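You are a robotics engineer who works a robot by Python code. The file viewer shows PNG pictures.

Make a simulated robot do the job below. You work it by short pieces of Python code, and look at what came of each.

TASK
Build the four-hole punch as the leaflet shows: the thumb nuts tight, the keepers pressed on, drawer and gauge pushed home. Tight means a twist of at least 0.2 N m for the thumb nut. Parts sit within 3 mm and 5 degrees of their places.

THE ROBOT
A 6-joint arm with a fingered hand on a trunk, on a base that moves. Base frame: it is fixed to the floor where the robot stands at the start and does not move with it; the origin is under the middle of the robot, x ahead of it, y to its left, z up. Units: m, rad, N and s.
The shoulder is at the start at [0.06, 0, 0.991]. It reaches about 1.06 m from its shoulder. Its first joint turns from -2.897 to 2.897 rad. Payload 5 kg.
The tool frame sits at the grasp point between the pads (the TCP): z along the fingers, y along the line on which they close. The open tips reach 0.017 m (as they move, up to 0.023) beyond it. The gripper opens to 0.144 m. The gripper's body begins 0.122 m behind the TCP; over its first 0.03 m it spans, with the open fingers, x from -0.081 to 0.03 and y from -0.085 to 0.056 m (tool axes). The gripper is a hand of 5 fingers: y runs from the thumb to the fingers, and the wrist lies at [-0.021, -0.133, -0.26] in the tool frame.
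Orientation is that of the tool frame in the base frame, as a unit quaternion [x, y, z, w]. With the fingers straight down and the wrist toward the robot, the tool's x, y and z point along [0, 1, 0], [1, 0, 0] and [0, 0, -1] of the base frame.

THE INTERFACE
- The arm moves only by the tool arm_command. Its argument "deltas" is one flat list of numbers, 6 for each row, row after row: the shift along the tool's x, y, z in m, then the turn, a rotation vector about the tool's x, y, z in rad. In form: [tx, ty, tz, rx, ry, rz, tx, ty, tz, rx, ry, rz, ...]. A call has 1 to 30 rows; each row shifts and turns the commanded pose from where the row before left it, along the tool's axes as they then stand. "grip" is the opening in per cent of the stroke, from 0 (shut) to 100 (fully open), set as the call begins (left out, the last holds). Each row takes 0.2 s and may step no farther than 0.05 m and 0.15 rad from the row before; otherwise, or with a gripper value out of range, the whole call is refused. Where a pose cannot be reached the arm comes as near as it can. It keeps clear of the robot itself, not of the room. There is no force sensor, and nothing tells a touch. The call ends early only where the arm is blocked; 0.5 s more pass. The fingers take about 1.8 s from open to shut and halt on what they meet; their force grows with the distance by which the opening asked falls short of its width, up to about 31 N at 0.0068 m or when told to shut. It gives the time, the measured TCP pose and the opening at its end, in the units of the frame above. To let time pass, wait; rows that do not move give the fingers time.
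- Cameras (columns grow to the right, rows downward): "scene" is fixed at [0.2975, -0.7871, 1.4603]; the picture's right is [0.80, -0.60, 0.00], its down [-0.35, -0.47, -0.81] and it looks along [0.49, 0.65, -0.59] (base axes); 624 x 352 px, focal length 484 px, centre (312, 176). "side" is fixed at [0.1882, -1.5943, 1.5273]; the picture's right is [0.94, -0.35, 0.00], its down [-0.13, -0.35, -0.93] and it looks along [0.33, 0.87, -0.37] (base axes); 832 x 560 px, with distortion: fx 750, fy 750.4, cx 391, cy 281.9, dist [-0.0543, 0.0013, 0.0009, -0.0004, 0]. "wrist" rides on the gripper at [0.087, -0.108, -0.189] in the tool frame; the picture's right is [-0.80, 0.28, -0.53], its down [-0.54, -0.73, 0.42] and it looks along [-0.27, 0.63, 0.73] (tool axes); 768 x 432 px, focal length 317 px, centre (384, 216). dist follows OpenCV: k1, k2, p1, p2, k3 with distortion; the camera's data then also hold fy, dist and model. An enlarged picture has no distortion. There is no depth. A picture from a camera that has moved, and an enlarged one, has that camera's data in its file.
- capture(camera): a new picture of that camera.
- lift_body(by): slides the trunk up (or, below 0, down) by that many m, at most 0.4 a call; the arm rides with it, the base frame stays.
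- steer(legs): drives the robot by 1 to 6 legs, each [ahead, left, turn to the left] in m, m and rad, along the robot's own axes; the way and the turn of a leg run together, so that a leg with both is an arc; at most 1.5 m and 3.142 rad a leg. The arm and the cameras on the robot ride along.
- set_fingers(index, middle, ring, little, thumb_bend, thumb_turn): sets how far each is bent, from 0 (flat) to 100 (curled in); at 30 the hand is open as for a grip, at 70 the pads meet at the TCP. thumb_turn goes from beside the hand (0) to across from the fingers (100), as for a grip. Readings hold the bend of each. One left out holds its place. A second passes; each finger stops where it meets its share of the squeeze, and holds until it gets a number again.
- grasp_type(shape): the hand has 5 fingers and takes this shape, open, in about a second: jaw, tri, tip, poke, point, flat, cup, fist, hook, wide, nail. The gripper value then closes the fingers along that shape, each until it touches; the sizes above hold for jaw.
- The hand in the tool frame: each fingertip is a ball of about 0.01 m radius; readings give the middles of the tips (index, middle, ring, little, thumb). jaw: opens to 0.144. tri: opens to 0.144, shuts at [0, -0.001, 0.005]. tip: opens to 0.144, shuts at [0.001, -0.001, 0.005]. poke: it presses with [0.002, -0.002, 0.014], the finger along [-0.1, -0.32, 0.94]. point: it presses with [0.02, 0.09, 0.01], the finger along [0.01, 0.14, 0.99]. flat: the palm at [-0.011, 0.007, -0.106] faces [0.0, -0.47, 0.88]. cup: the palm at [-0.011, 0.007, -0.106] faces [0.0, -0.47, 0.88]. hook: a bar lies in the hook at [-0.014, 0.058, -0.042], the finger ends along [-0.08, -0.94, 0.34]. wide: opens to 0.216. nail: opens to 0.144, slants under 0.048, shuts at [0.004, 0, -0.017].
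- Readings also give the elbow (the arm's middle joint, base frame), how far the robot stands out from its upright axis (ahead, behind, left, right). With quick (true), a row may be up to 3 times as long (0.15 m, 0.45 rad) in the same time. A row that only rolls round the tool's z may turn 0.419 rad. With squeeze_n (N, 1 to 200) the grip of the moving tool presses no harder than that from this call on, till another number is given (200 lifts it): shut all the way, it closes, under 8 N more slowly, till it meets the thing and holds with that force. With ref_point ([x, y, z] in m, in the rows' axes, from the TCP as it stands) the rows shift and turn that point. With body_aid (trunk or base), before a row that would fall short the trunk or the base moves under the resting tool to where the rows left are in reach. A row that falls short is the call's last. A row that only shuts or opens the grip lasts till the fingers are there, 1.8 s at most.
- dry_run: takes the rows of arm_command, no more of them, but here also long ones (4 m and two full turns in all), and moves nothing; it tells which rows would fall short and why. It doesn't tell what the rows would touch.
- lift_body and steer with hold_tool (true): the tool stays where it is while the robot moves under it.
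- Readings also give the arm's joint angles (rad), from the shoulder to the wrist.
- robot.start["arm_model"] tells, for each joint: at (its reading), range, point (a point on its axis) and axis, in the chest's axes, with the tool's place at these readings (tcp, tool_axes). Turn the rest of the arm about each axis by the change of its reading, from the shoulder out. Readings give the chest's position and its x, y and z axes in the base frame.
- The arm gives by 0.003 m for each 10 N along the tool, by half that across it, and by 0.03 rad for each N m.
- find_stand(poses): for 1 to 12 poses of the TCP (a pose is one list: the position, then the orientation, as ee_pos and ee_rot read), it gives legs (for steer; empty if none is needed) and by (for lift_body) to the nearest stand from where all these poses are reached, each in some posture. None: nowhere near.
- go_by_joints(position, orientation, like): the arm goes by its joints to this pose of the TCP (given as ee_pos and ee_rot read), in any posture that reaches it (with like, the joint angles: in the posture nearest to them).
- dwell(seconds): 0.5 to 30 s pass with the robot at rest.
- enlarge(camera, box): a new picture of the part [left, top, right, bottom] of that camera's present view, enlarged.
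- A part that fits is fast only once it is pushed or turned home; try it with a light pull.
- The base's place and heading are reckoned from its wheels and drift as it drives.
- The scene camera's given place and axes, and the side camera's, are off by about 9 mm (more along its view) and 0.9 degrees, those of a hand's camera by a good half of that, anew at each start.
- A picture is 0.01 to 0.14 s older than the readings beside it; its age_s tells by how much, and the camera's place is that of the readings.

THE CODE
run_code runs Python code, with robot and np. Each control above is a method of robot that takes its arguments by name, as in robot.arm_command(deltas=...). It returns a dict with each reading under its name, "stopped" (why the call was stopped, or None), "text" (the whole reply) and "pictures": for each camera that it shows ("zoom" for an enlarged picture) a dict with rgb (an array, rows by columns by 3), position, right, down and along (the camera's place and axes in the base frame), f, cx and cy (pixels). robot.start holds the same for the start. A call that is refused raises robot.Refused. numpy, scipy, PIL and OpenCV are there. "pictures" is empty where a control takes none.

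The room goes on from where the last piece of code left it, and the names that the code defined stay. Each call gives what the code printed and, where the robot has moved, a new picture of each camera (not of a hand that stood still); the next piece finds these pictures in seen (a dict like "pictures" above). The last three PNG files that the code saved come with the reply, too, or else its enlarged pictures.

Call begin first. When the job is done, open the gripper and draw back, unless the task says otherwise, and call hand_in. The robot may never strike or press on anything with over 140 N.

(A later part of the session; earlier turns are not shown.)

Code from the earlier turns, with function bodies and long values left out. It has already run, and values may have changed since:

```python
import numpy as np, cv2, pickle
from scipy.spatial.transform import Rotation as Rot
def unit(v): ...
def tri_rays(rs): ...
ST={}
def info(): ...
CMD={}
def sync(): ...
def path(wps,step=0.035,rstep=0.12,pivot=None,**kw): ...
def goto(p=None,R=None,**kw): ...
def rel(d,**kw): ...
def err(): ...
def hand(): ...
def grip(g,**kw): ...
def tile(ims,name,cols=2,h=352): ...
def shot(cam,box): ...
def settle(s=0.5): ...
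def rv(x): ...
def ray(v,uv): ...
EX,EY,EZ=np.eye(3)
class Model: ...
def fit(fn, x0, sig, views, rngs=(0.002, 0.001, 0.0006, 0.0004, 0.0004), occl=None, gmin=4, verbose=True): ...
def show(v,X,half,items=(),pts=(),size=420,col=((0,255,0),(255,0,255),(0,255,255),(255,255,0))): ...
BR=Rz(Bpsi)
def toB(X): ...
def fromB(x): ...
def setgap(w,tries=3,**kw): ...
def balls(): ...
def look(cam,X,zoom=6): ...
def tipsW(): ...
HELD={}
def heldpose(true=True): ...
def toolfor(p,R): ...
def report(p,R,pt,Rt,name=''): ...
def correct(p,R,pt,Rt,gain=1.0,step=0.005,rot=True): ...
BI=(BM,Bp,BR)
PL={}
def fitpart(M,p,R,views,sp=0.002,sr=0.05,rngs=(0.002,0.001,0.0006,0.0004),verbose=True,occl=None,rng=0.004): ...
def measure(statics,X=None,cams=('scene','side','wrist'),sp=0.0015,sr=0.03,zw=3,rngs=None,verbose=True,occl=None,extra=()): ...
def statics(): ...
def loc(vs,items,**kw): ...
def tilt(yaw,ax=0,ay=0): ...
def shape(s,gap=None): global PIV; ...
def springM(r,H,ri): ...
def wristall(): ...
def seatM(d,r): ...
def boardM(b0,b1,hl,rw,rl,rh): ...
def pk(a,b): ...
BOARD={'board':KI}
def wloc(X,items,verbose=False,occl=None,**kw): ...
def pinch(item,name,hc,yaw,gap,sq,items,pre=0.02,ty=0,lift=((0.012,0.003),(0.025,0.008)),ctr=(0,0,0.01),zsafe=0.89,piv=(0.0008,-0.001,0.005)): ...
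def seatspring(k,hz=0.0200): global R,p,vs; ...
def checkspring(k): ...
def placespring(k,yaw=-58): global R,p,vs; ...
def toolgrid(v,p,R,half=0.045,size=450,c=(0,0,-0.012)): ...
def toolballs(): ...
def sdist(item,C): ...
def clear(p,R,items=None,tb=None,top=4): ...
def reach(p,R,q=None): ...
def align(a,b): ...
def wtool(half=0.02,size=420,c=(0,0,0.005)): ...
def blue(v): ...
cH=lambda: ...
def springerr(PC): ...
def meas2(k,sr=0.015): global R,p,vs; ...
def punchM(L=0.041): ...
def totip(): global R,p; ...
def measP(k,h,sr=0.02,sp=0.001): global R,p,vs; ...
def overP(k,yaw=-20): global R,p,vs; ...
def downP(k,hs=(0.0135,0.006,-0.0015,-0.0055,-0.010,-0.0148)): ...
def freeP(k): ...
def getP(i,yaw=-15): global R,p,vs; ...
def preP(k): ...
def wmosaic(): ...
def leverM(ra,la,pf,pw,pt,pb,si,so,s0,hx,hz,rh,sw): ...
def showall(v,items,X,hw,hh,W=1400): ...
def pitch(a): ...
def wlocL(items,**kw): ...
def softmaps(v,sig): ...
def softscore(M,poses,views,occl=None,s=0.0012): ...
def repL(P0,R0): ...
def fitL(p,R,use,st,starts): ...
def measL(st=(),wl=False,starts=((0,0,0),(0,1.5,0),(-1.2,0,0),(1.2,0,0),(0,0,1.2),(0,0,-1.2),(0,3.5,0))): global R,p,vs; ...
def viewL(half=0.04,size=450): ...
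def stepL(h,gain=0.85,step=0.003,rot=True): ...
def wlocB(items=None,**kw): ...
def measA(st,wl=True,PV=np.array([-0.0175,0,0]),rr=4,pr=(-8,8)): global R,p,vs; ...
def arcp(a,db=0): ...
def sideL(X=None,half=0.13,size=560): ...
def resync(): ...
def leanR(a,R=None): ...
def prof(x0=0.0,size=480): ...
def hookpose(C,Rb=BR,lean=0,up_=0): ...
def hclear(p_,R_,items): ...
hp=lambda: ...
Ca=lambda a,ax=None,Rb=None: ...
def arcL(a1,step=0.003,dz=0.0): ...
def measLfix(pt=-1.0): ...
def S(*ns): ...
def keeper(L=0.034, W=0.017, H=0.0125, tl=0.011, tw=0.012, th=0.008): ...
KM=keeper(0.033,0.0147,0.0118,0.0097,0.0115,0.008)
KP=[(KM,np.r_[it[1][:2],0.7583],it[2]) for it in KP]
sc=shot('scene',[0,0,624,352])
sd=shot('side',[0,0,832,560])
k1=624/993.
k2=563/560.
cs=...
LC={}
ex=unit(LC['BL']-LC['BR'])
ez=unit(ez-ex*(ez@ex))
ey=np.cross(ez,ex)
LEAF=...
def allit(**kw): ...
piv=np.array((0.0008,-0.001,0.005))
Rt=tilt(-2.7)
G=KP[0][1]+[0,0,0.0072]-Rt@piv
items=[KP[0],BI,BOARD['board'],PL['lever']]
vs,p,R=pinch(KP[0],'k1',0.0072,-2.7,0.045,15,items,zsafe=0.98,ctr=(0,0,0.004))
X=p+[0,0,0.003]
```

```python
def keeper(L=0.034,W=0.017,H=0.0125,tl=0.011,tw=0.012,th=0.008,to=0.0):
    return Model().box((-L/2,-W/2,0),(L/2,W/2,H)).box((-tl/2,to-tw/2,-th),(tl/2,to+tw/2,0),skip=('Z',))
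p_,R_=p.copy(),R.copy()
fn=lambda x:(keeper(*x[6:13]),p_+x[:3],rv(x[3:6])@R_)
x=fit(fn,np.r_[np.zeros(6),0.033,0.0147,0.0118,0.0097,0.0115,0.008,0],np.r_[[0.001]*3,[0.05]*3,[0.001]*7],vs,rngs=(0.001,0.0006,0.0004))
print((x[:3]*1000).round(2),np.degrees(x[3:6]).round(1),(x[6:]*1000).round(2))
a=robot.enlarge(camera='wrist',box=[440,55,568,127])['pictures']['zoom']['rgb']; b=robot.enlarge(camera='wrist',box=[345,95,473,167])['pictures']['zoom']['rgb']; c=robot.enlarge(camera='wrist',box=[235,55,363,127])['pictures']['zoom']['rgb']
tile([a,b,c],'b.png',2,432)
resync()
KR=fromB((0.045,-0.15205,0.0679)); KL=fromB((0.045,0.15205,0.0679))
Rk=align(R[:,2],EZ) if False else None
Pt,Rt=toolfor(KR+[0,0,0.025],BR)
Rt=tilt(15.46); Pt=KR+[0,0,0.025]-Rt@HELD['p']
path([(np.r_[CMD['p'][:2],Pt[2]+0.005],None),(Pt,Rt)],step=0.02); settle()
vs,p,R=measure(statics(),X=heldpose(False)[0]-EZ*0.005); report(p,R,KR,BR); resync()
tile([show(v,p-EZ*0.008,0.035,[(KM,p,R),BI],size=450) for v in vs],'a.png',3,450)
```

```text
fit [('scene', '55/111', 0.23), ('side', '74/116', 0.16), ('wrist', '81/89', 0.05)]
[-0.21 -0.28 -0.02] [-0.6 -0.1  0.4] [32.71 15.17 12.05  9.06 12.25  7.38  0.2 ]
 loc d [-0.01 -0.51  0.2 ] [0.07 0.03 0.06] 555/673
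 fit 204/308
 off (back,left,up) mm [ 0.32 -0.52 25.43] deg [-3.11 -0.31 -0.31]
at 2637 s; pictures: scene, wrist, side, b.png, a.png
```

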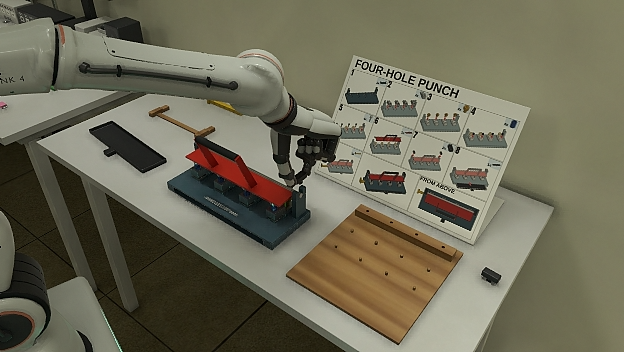

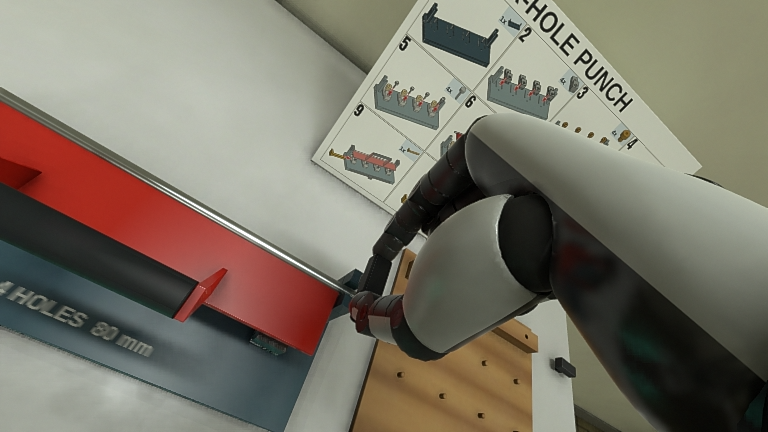

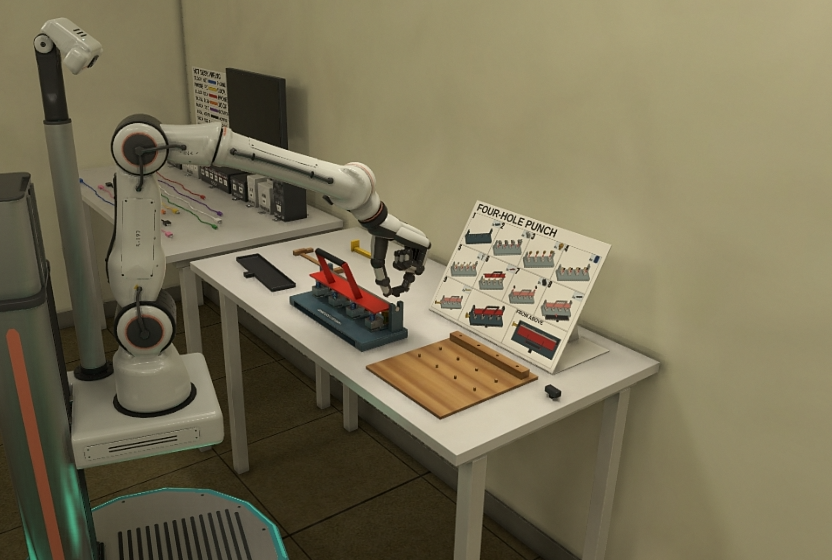

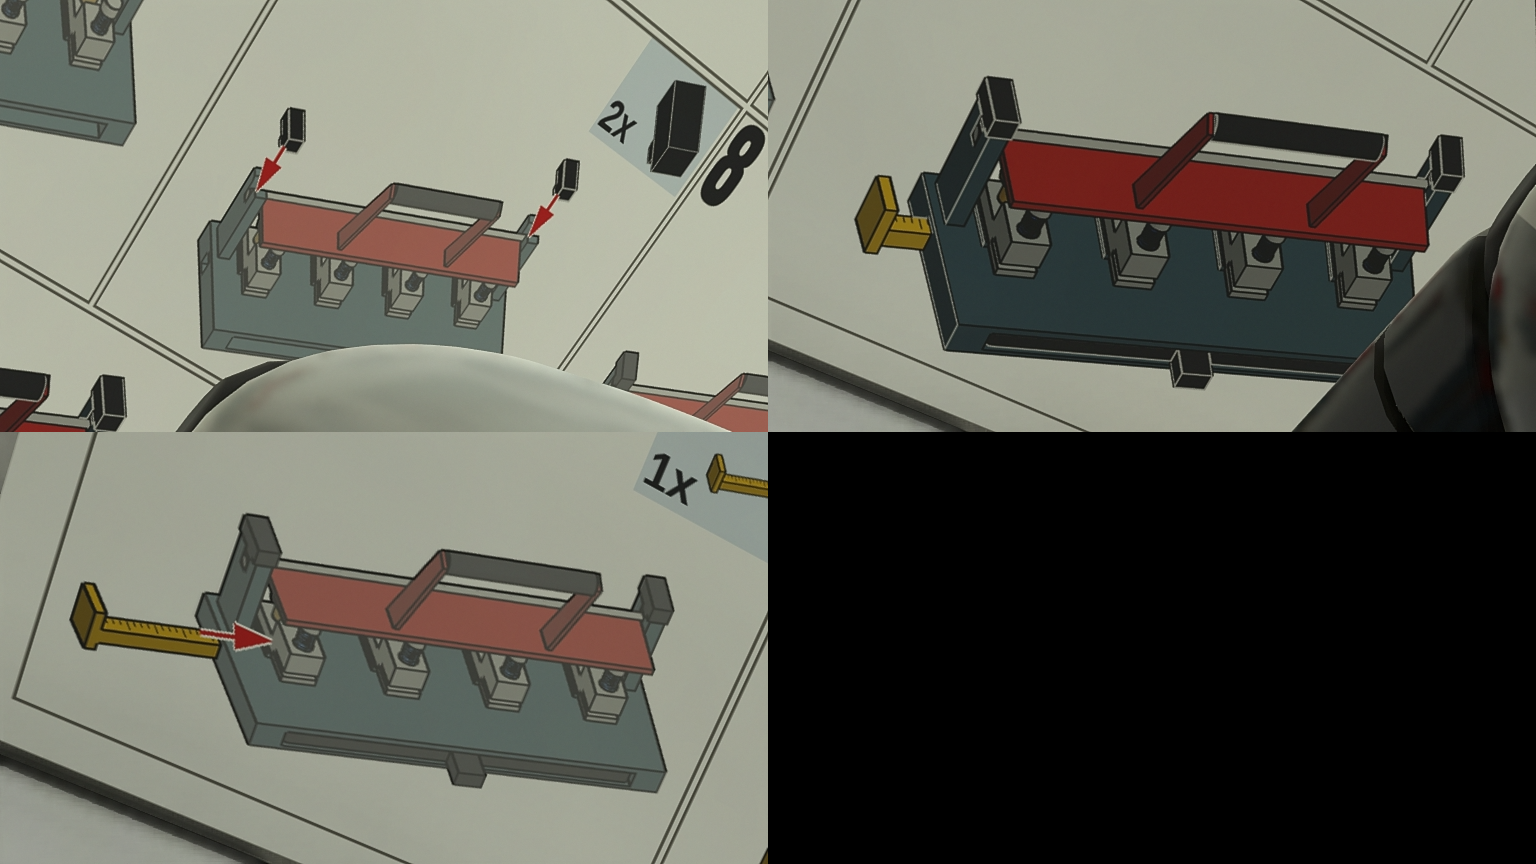

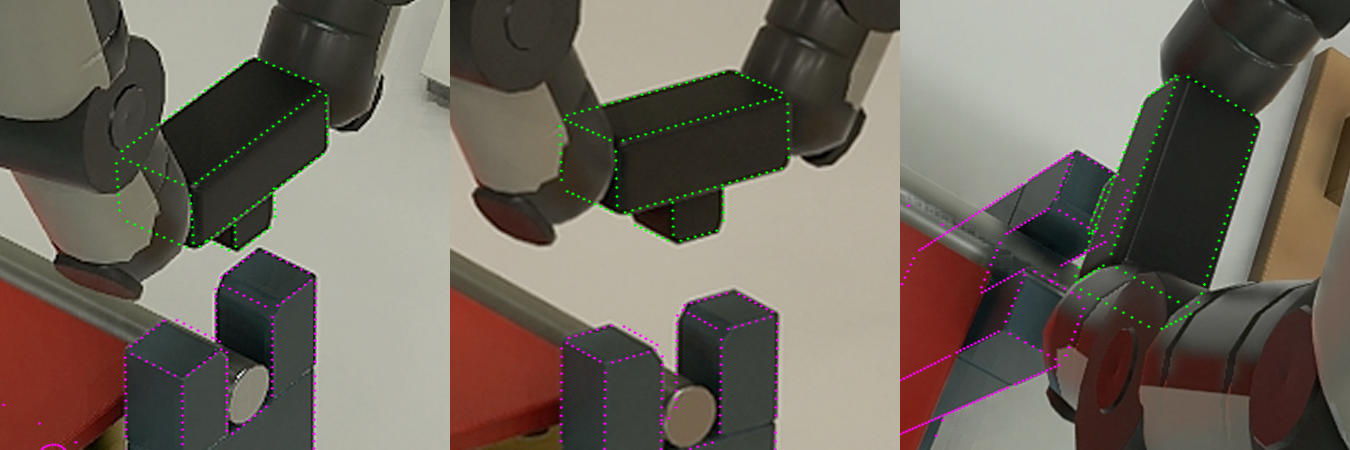

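```python
KM=keeper(0.0329,0.015,0.012,0.0095,0.012,0.0077); HELD['M']=KM
def stepK(T,h,gain=0.85,rot=True,step=0.003):
    global vs,p,R
    correct(p,R,T+[0,0,h],BR,gain=gain,step=step,rot=rot)
    vs,p,R=measure(statics(),X=heldpose(False)[0]-EZ*0.003,verbose=False); e,a=report(p,R,T,BR,'%d/%d w %.4f'%(*ST['score'],ST['r']['gripper_width'])); resync(); return e,a
e,a=stepK(KR,0.012)
e,a=stepK(KR,0.007,rot=np.abs(a).max()>1.5)
if np.abs(e[:2]).max()<1.2: e,a=stepK(KR,0.003,rot=False,step=0.002)
tile([show(v,p,0.03,[(KM,p,R)],size=450) for v in vs],'a.png',3,450)
```

```text
196/297 w 0.0325 off (back,left,up) mm [-0.17 -0.34 14.13] deg [-0.25  0.13  0.63]
205/312 w 0.0325 off (back,left,up) mm [-0.25  0.43  7.12] deg [-0.07 -0.48  0.25]
149/271 w 0.0301 off (back,left,up) mm [-0.07  0.2   3.83] deg [-0.07  1.37  0.96]
at 2642 s; pictures: scene, wrist, side, a.png
```

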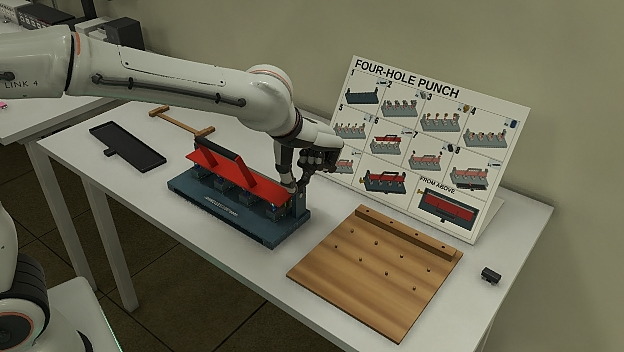

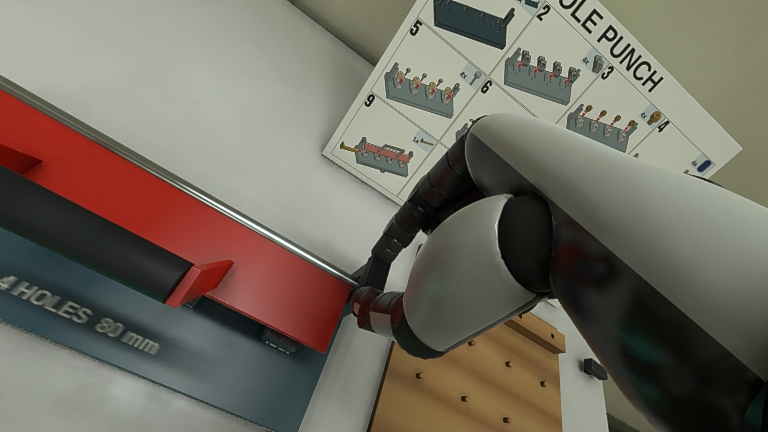

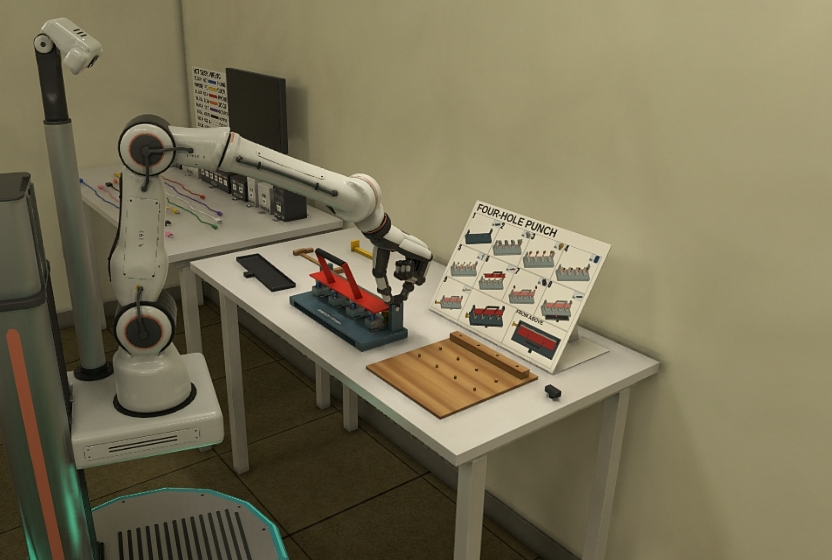

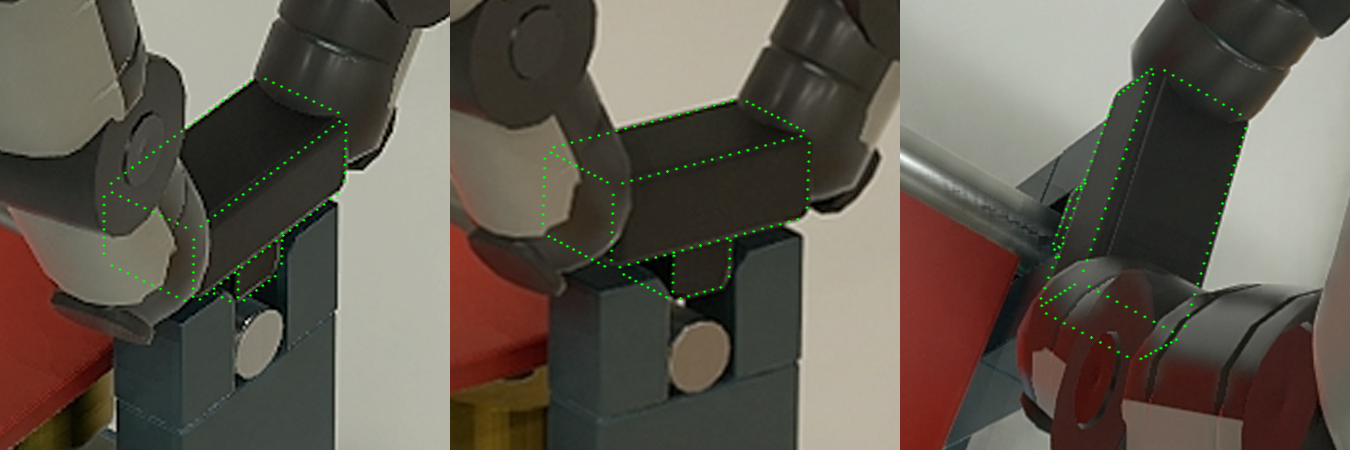

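```python
hand()
def pushK(T,dz):
    global vs,p,R
    p0_,R0_=p.copy(),R.copy()
    goto(CMD['p']-EZ*dz,step=0.001); settle(); 
    vs,p,R=measure(statics(),X=p0_-EZ*0.003,verbose=False); e,a=report(p,R,T,BR,'%d/%d w %.4f'%(*ST['score'],ST['r']['gripper_width'])); print('  held',(HELD['p']*1000).round(1),'lag',err()[0].round(1)); hand(); return e,a
e,a=pushK(KR,0.002)
tile([show(v,p,0.03,[(KM,p,R)],size=450) for v in vs]+[show(v,p,0.03,[],size=450) for v in vs],'a.png',3,450)
```

```text
w 0.0301 bend [64.0, 100.0, 100.0, 100.0, 62.0, 100.0] idx [0.001, 0.0216, 0.0055] mid [-0.0116, -0.0036, -0.0824] th [-0.0002, -0.022, 0.0034]
144/253 w 0.0281 off (back,left,up) mm [-0.17  0.42  1.57] deg [-1.24  1.13  0.7 ]
  held [-0.8 -1.2 14.7] lag [ 1.   0.  -0.5]
w 0.0281 bend [64.0, 100.0, 100.0, 100.0, 62.0, 100.0] idx [0.001, 0.0216, 0.0055] mid [-0.0116, -0.0036, -0.0824] th [-0.0002, -0.022, 0.0034]
at 2643 s; pictures: scene, wrist, side, a.png
```

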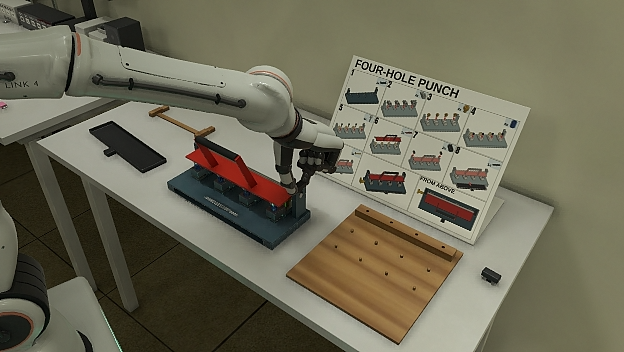

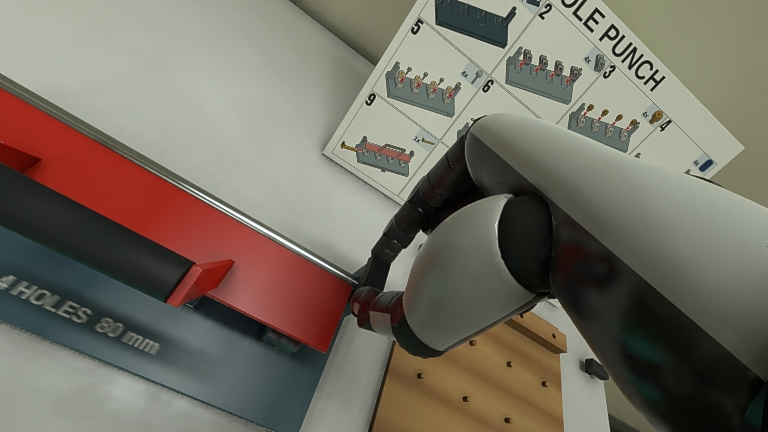

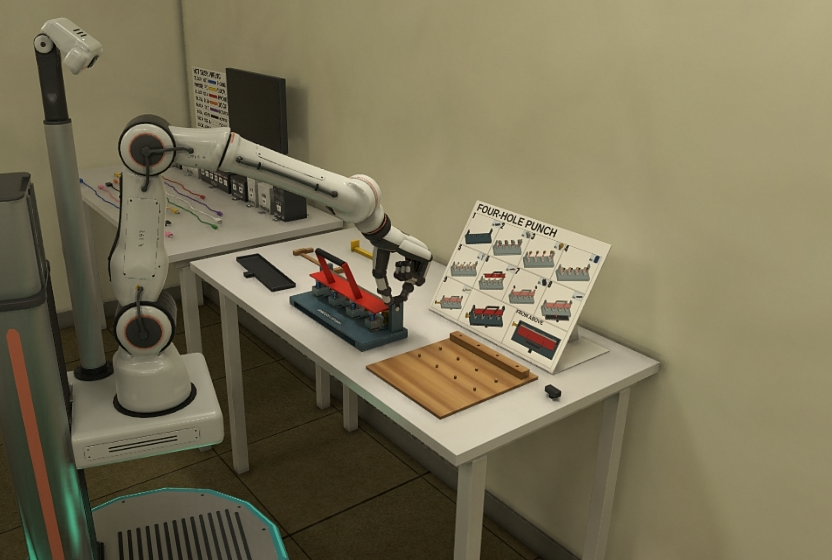

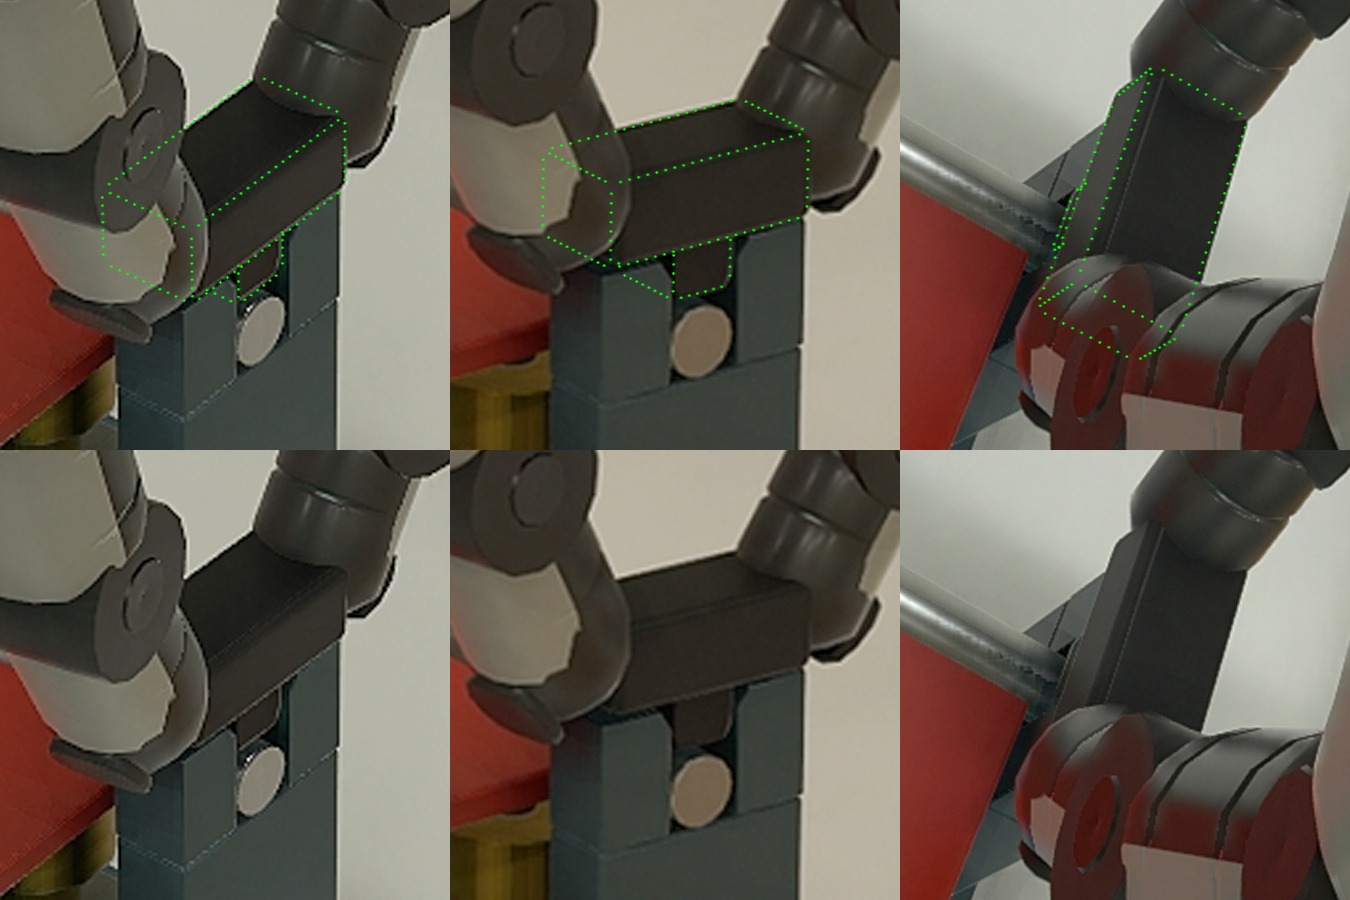

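```python
e,a=pushK(KR,0.002)
tile([show(v,p,0.03,[(KM,p,R)],size=450) for v in vs]+[show(v,p,0.03,[],size=450) for v in vs],'a.png',3,450)
```

```text
124/245 w 0.0281 off (back,left,up) mm [-0.22  0.12  1.29] deg [-1.87  0.19  0.82]
  held [-0.7 -1.3 14.4] lag [ 1.1 -0.3  1. ]
w 0.0281 bend [64.0, 100.0, 100.0, 100.0, 62.0, 100.0] idx [0.0007, 0.0194, 0.0045] mid [-0.0116, -0.0036, -0.0824] th [-0.0002, -0.022, 0.0034]
at 2644 s; pictures: scene, wrist, side, a.png
```

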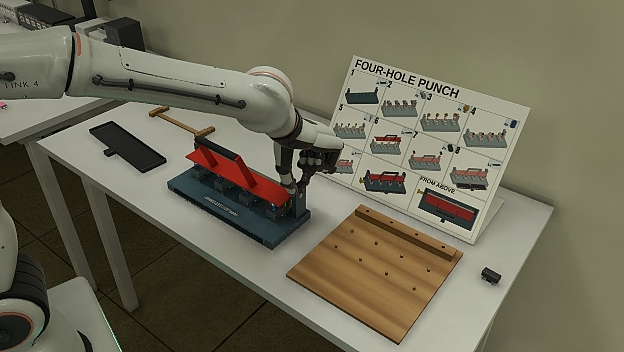

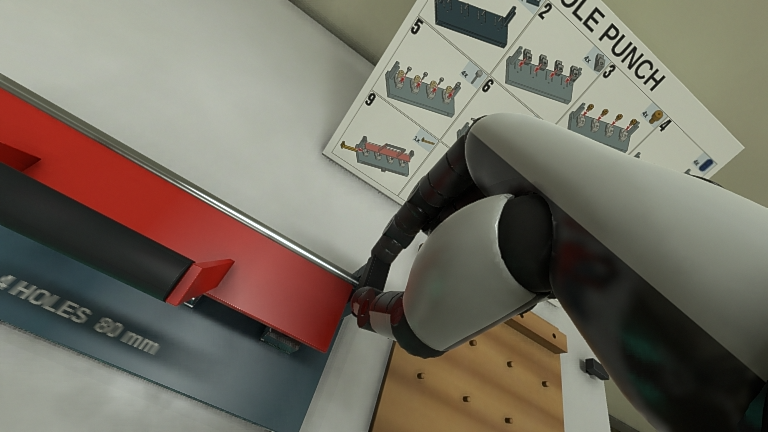

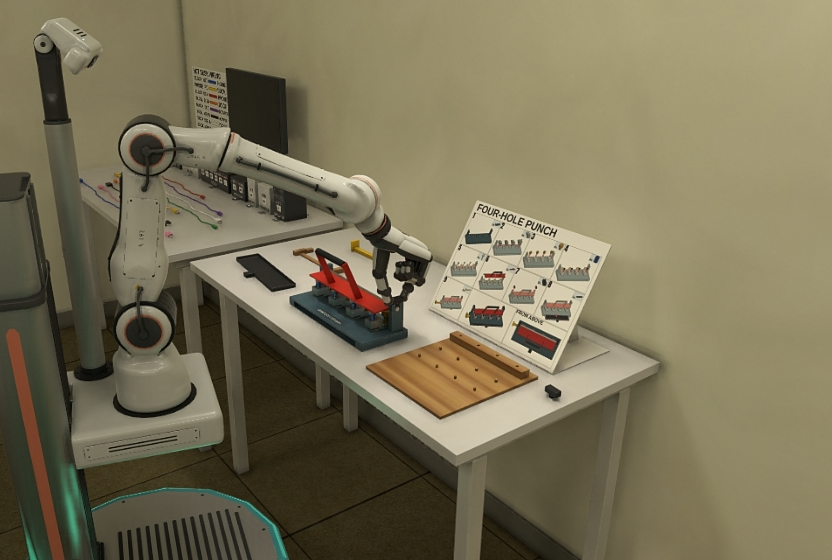

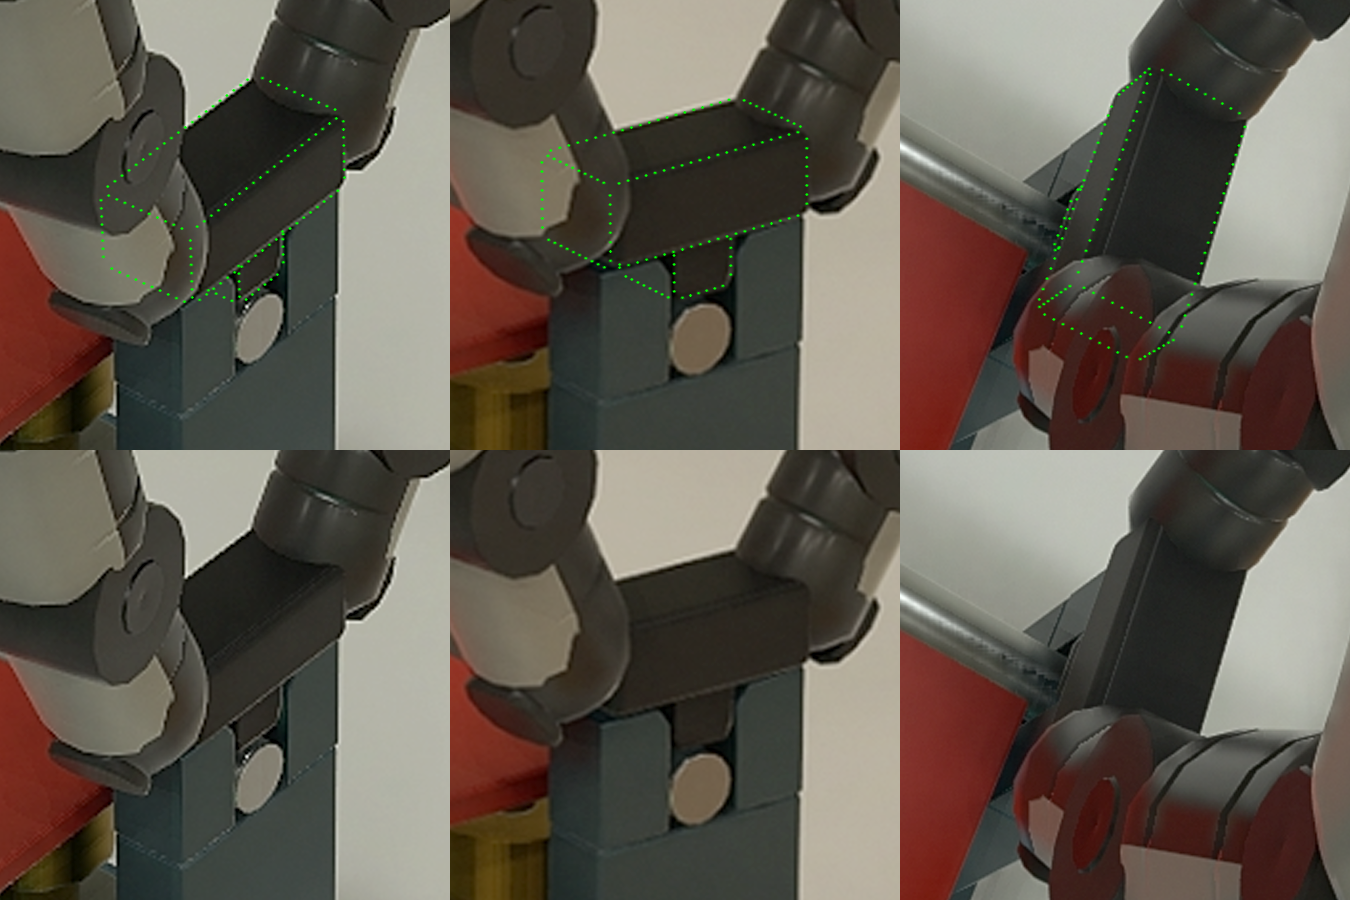

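```python
goto(CMD['p']+EZ*0.001,step=0.001)
setgap(0.046); hand()
goto(CMD['p']+EZ*0.04,step=0.01); settle()
def measK(T,p0=None,h=0.001):
    global vs,p,R
    settle(); p=T+[0,0,h] if p0 is None else p0
    vs=[look(c,p,3 if c=='wrist' else 6) for c in ('scene','side','wrist')]
    ex=[shot('wrist',[128,144,384,288]),shot('wrist',[128,288,384,432])]
    for v in ex: v['balls']=balls()
    st=[i for i in statics() if i[0] is not KM or np.linalg.norm(i[1]-T)>0.02]
    loc([vs[2]]+ex,st,occl=[(KM,p,BR)],verbose=False)
    p,R=fitpart(KM,p,BR,vs,sp=0.0015,sr=0.03,occl=st,verbose=False); return report(p,R,T,BR,'%d/%d'%ST['score'])
measK(KR); resync()
tile([show(v,p,0.025,[(KM,p,R)],size=450) for v in vs]+[show(v,p,0.025,[],size=450) for v in vs],'a.png',3,450)
```

```text
w 0.0463 bend [57.0, 93.0, 95.0, 96.0, 58.0, 100.0] idx [-0.0002, 0.0323, 0.0049] mid [-0.0116, -0.0062, -0.0673] th [0.0002, -0.0338, 0.004]
220/369 off (back,left,up) mm [ 0.1  -0.25  0.64] deg [-0.85 -1.47  1.3 ]
at 2649 s; pictures: scene, wrist, side, a.png
```

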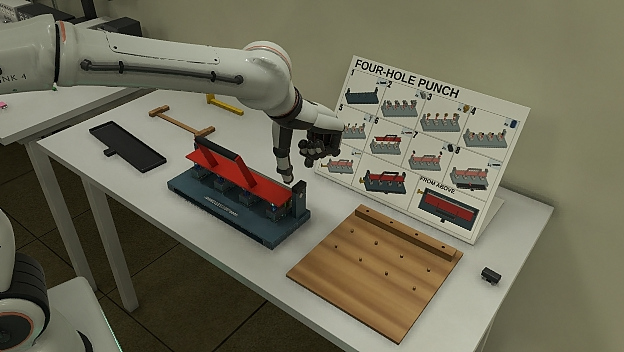

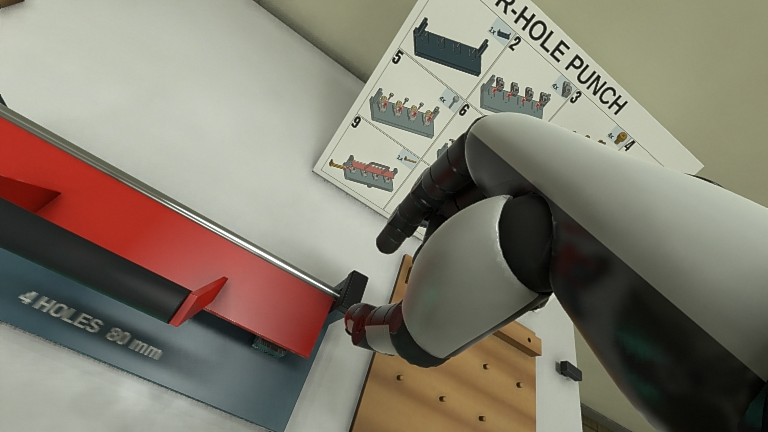

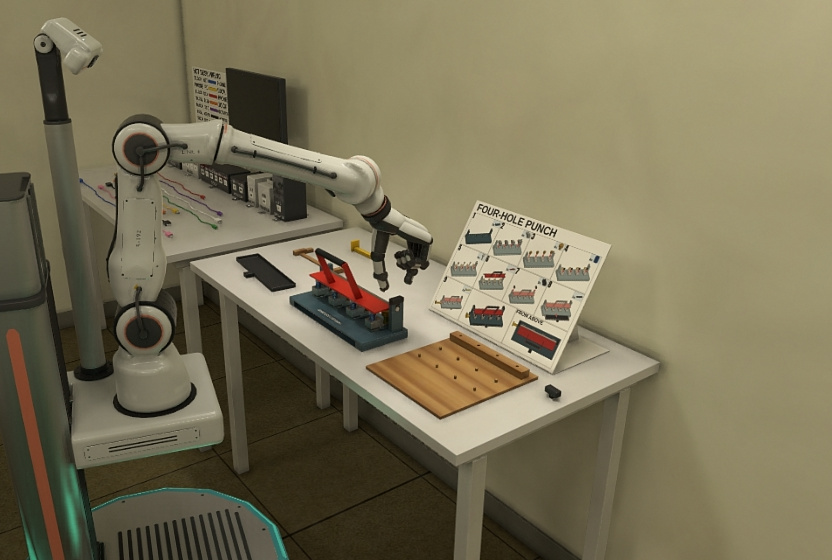

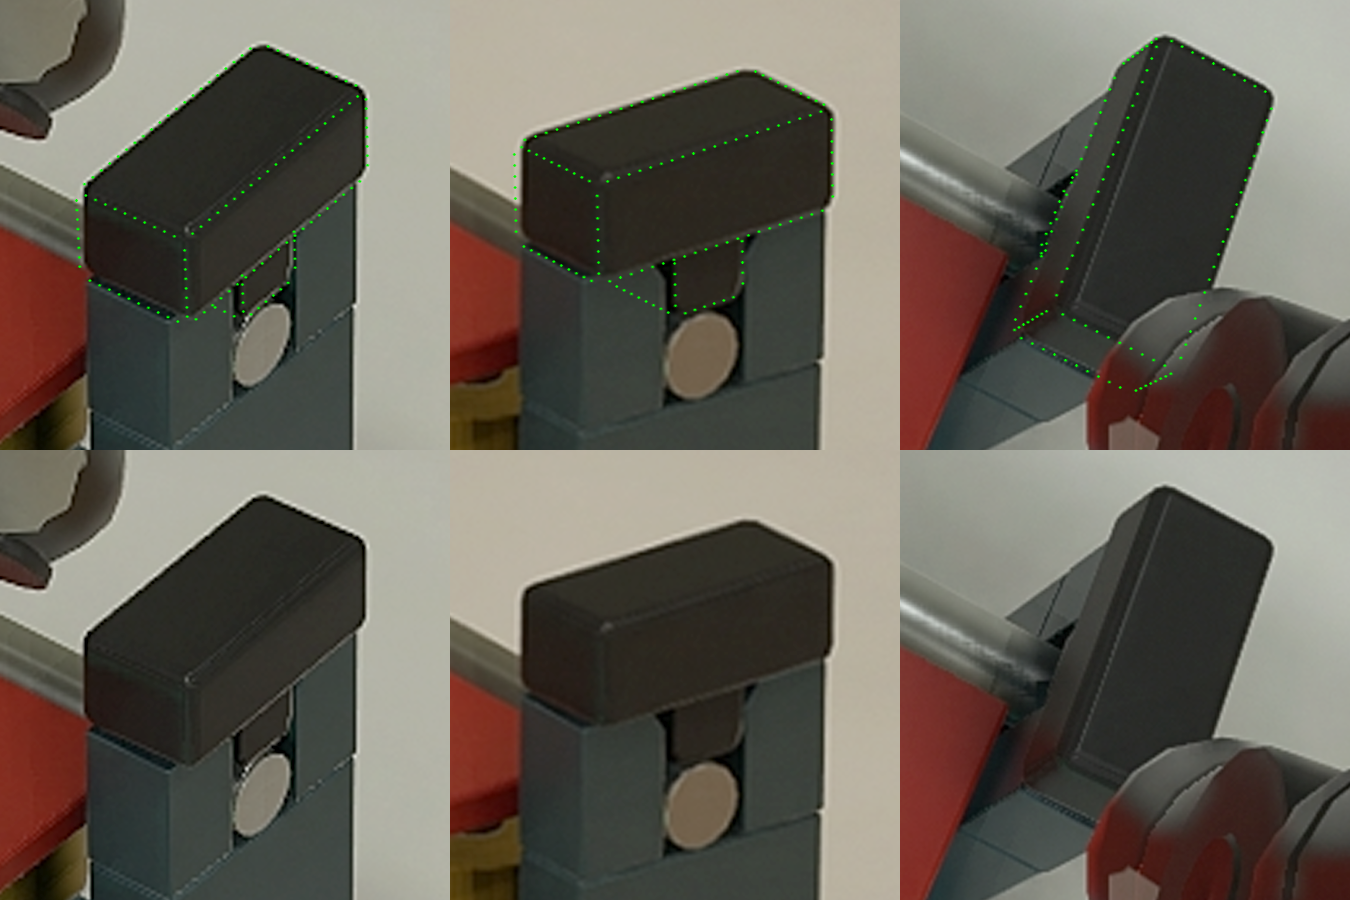

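```python
goto(CMD['p']+EZ*0.03,15.46); shape('poke'); settle(); hand(); print(ST['r']['fingertips'])
PK=np.array([0.002,-0.002,0.014])
def pressK(T,yaw=15.46,dmax=0.016,fmax=30,lean=0):
    Rt=tilt(yaw,lean,0); tip=np.array(ST['r']['fingertips'][0]); top=T+[0,0,0.0127]
    G=top+EZ*0.010-Rt@tip       # ball just touching
    goto(G+EZ*0.025,Rt); goto(G+EZ*0.008,step=0.005); wloc(top,statics()); d=G+EZ*0.004-ST['tp']; print('corr',(d*1000).round(1)); rel(d,step=0.003); settle()
    e0=err()[0]; out=[]
    for k in range(int((dmax+0.004)/0.002)):
        goto(CMD['p']-EZ*0.002,step=0.001,tol=0.02); settle()
        lag=err()[0]-e0; tp=tipsW()[0]; print(k,'lag',lag.round(1),'tip-top',((tp-top)@BR*1000).round(1),ST['r']['bend'][0])
        if lag[2]>fmax*0.3 or np.abs((tp-top)@BR)[1]>0.005: break
    settle(1.0); out=[show(look(c,top,6),top,0.035,[],size=450) for c in ('scene','side')]
    goto(G+EZ*0.004,step=0.003,tol=0.02); goto(G+EZ*0.045,step=0.01,tol=0.02); sync()
    return out
PL['kR']=(KM,p.copy(),BR.copy())
o=pressK(KR)
measK(KR); resync()
tile(o+[show(v,p,0.025,[],size=450) for v in vs],'a.png',3,450)
```

```text
w 0.0 bend [71.0, 93.0, 95.0, 96.0, 100.0, 100.0] idx [0.003, 0.0012, 0.0054] mid [-0.0123, -0.0049, -0.0673] th [0.0095, -0.005, -0.058]
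[[0.003, 0.0012, 0.0054], [-0.0123, -0.0049, -0.0673], [-0.0353, -0.0102, -0.078], [-0.0535, -0.0118, -0.0869], [0.0095, -0.005, -0.058]]
corr [-0.8  0.5 -3.6]
0 lag [-0.1 -0.8 -1.5] tip-top [ 0.1  0.9 10.7] 71.0
1 lag [ 1.1 -0.6  1.9] tip-top [ 0.   0.9 13.1] 71.0
2 lag [ 0.5 -1.5  1.8] tip-top [-1.8 -0.8 11.3] 71.0
3 lag [ 0.1 -1.5  4. ] tip-top [-1.1 -0.  11.8] 71.0
4 lag [ 0.  -0.5  7.4] tip-top [-0.8  1.3 12.4] 71.0
5 lag [ 0.2 -0.5  9.4] tip-top [-0.6  1.2 12.4] 71.0
232/396 off (back,left,up) mm [-0.13  0.    0.8 ] deg [-0.92 -1.66  1.1 ]
at 2666 s; pictures: scene, wrist, side, a.png
```

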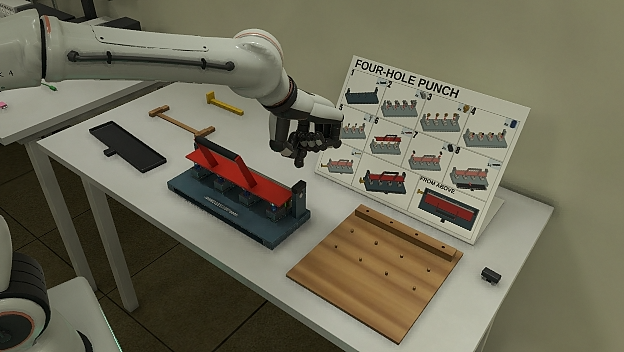

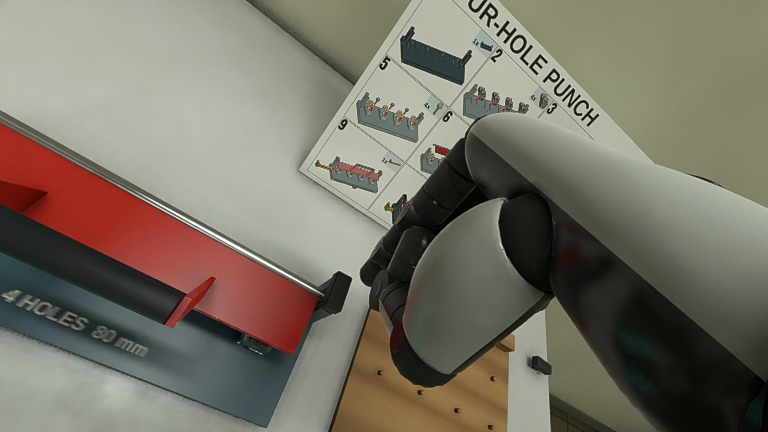

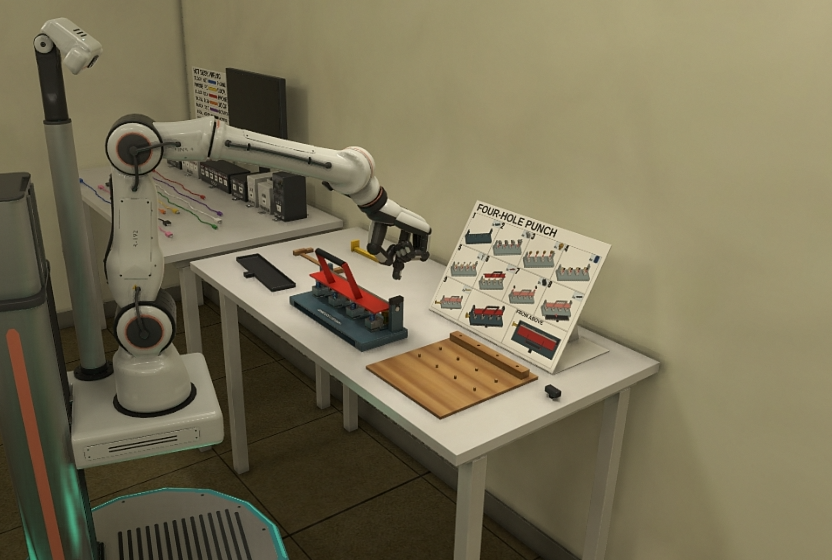

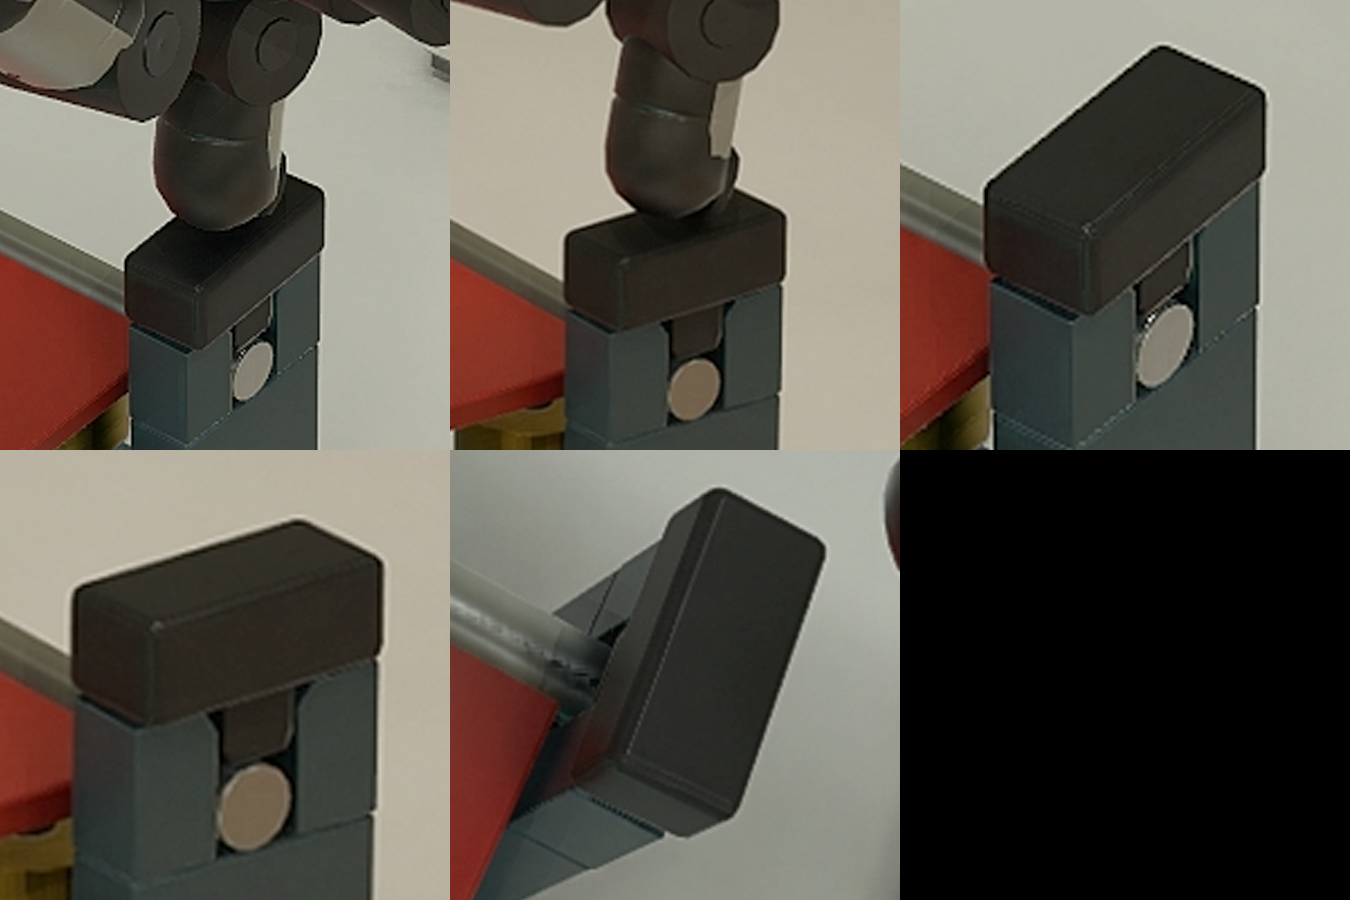

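```python
def pullK(T,yaw=15.46,sq=2,doshape=True):
    Rt=tilt(yaw); G=T+[0,0,0.0075]-Rt@piv
    goto(G+EZ*0.07,Rt)
    if doshape: shape('tip')
    setgap(0.045,squeeze_n=15)
    goto(G+EZ*0.02,step=0.02); wloc(G,statics()); d=G-ST['tp']; rel(d,step=0.004); wloc(G,statics()); print('at',((ST['tp']-G)*1000).round(1))
    grip(0,squeeze_n=sq); settle(1.0); hand(); e0=err()[0]
    rel([0,0,0.004],step=0.001); settle(); print('lag',(err()[0]-e0).round(1)); hand()
    o=[show(look(c,T,6),T+EZ*0.004,0.03,[(KM,T+EZ*0.0007,BR)],size=450) for c in ('scene','side')]
    return o
o=pullK(KR)
tile(o,'a.png',2,450)
```

```text
at [ 0.1  0.1 -0.4]
w 0.0343 bend [61.0, 95.0, 97.0, 98.0, 60.0, 100.0] idx [0.0006, 0.0252, 0.0045] mid [-0.0117, -0.0046, -0.0725] th [0.0003, -0.0277, 0.0041]
lag [ 0.8  0.6 -1. ]
w 0.0344 bend [62.0, 95.0, 97.0, 98.0, 60.0, 100.0] idx [0.0006, 0.0252, 0.0045] mid [-0.0117, -0.0046, -0.0725] th [0.0003, -0.0277, 0.0041]
at 2678 s; pictures: scene, wrist, side, a.png
```

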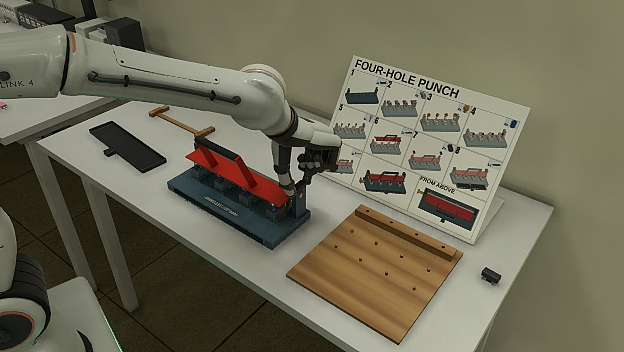

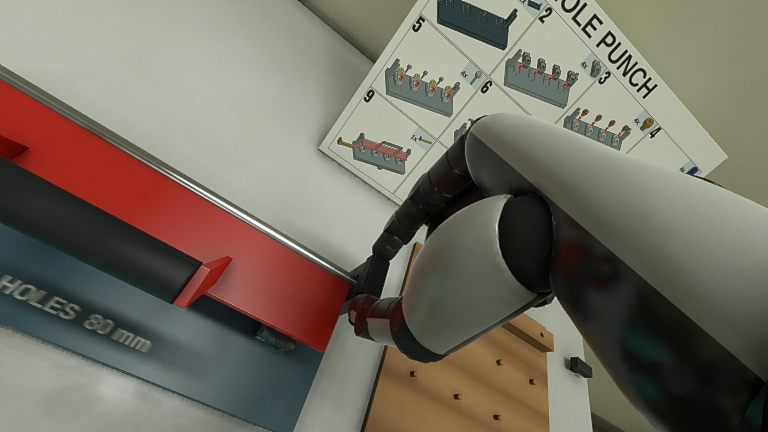

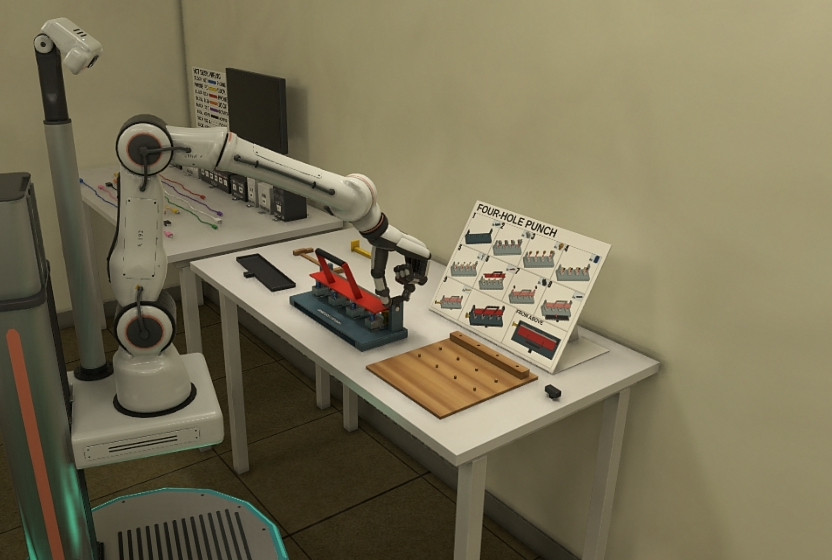

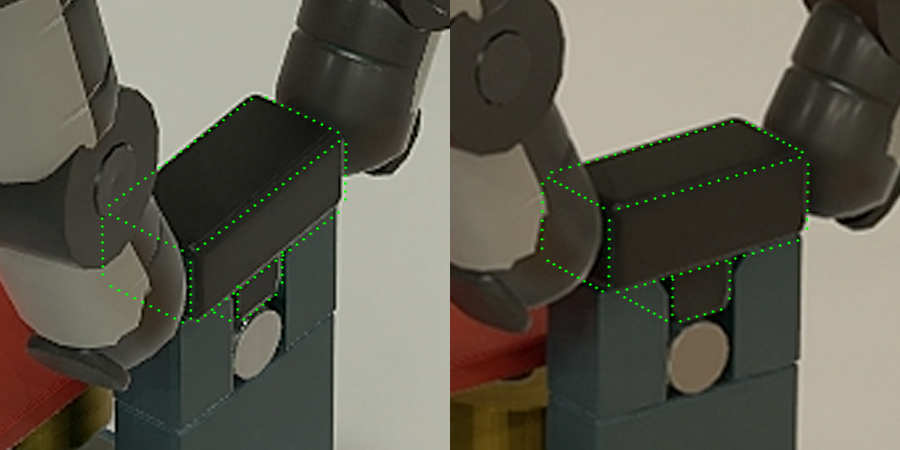

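```python
setgap(0.046,squeeze_n=15); goto(CMD['p']+EZ*0.04,step=0.01); measK(KR); resync(); PL['kR']=(KM,p.copy(),BR.copy())
KP[1]=(KM,KP[1][1],KP[1][2])
Rt=tilt(-80); G=KP[1][1]+[0,0,0.0072]-Rt@piv
W=[(np.array([0.77,-0.17,0.95]),tilt(10)),(np.array([0.80,-0.36,0.93]),tilt(-45)),(np.array([0.88,-0.47,0.87]),Rt)]
from scipy.spatial.transform import Slerp
def checkpath(W,items,n=6,P0=None,R0=None,tb=None):
    P0=CMD['p'] if P0 is None else P0; R0=CMD['R'] if R0 is None else R0
    for P1,R1 in W:
        sl=Slerp([0,1],Rot.from_matrix([R0,R1])); o=[]; em=0
        for t in np.linspace(0,1,n+1)[1:]:
            P,R_=P0+(P1-P0)*t,sl(t).as_matrix(); o.append(clear(P,R_,items,tb=tb,top=1)[0]); q,e,s=reach(P,R_); em=max(em,e)
        print(min(o),'err %.4f'%em,np.round(q,2)); P0,R0=P1,R1
checkpath(W+[(np.r_[G[:2],0.805],Rt)],allit())
path(W); settle(); info()
```

```text
237/378 off (back,left,up) mm [-0.3  -0.14  0.89] deg [-1.26 -1.48  1.44]
(37.1, 'kR', (0, 33, 7)) err 0.0000 [ 0.16 -0.04  0.    1.8   0.03  0.92 -0.71]
(93.3, 'kR', (0, -34, 5)) err 0.0000 [ 0.27  0.13  0.    1.64 -0.67  0.97  0.45]
(96.3, 'board', (0, -34, 5)) err 0.0000 [ 0.3   0.63  0.    1.09 -1.01  1.38  0.88]
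(36.7, 'table', (0, 33, 7)) err 0.0000 [ 0.3   1.03  0.    0.57 -1.04  1.51  0.76]
t 2685.9 p [ 0.8803 -0.4712  0.8696] yaw -80.02 z [ 0.  0. -1.] w 0.0468 q [0.305, 0.635, 0.0, 1.079, -1.012, 1.382, 0.873] chest [0.1525, -0.1461, 0.8885]
at 2686 s; pictures: scene, wrist, side, 7113_zoom.png, 7114_zoom.png, 7115_zoom.png
```

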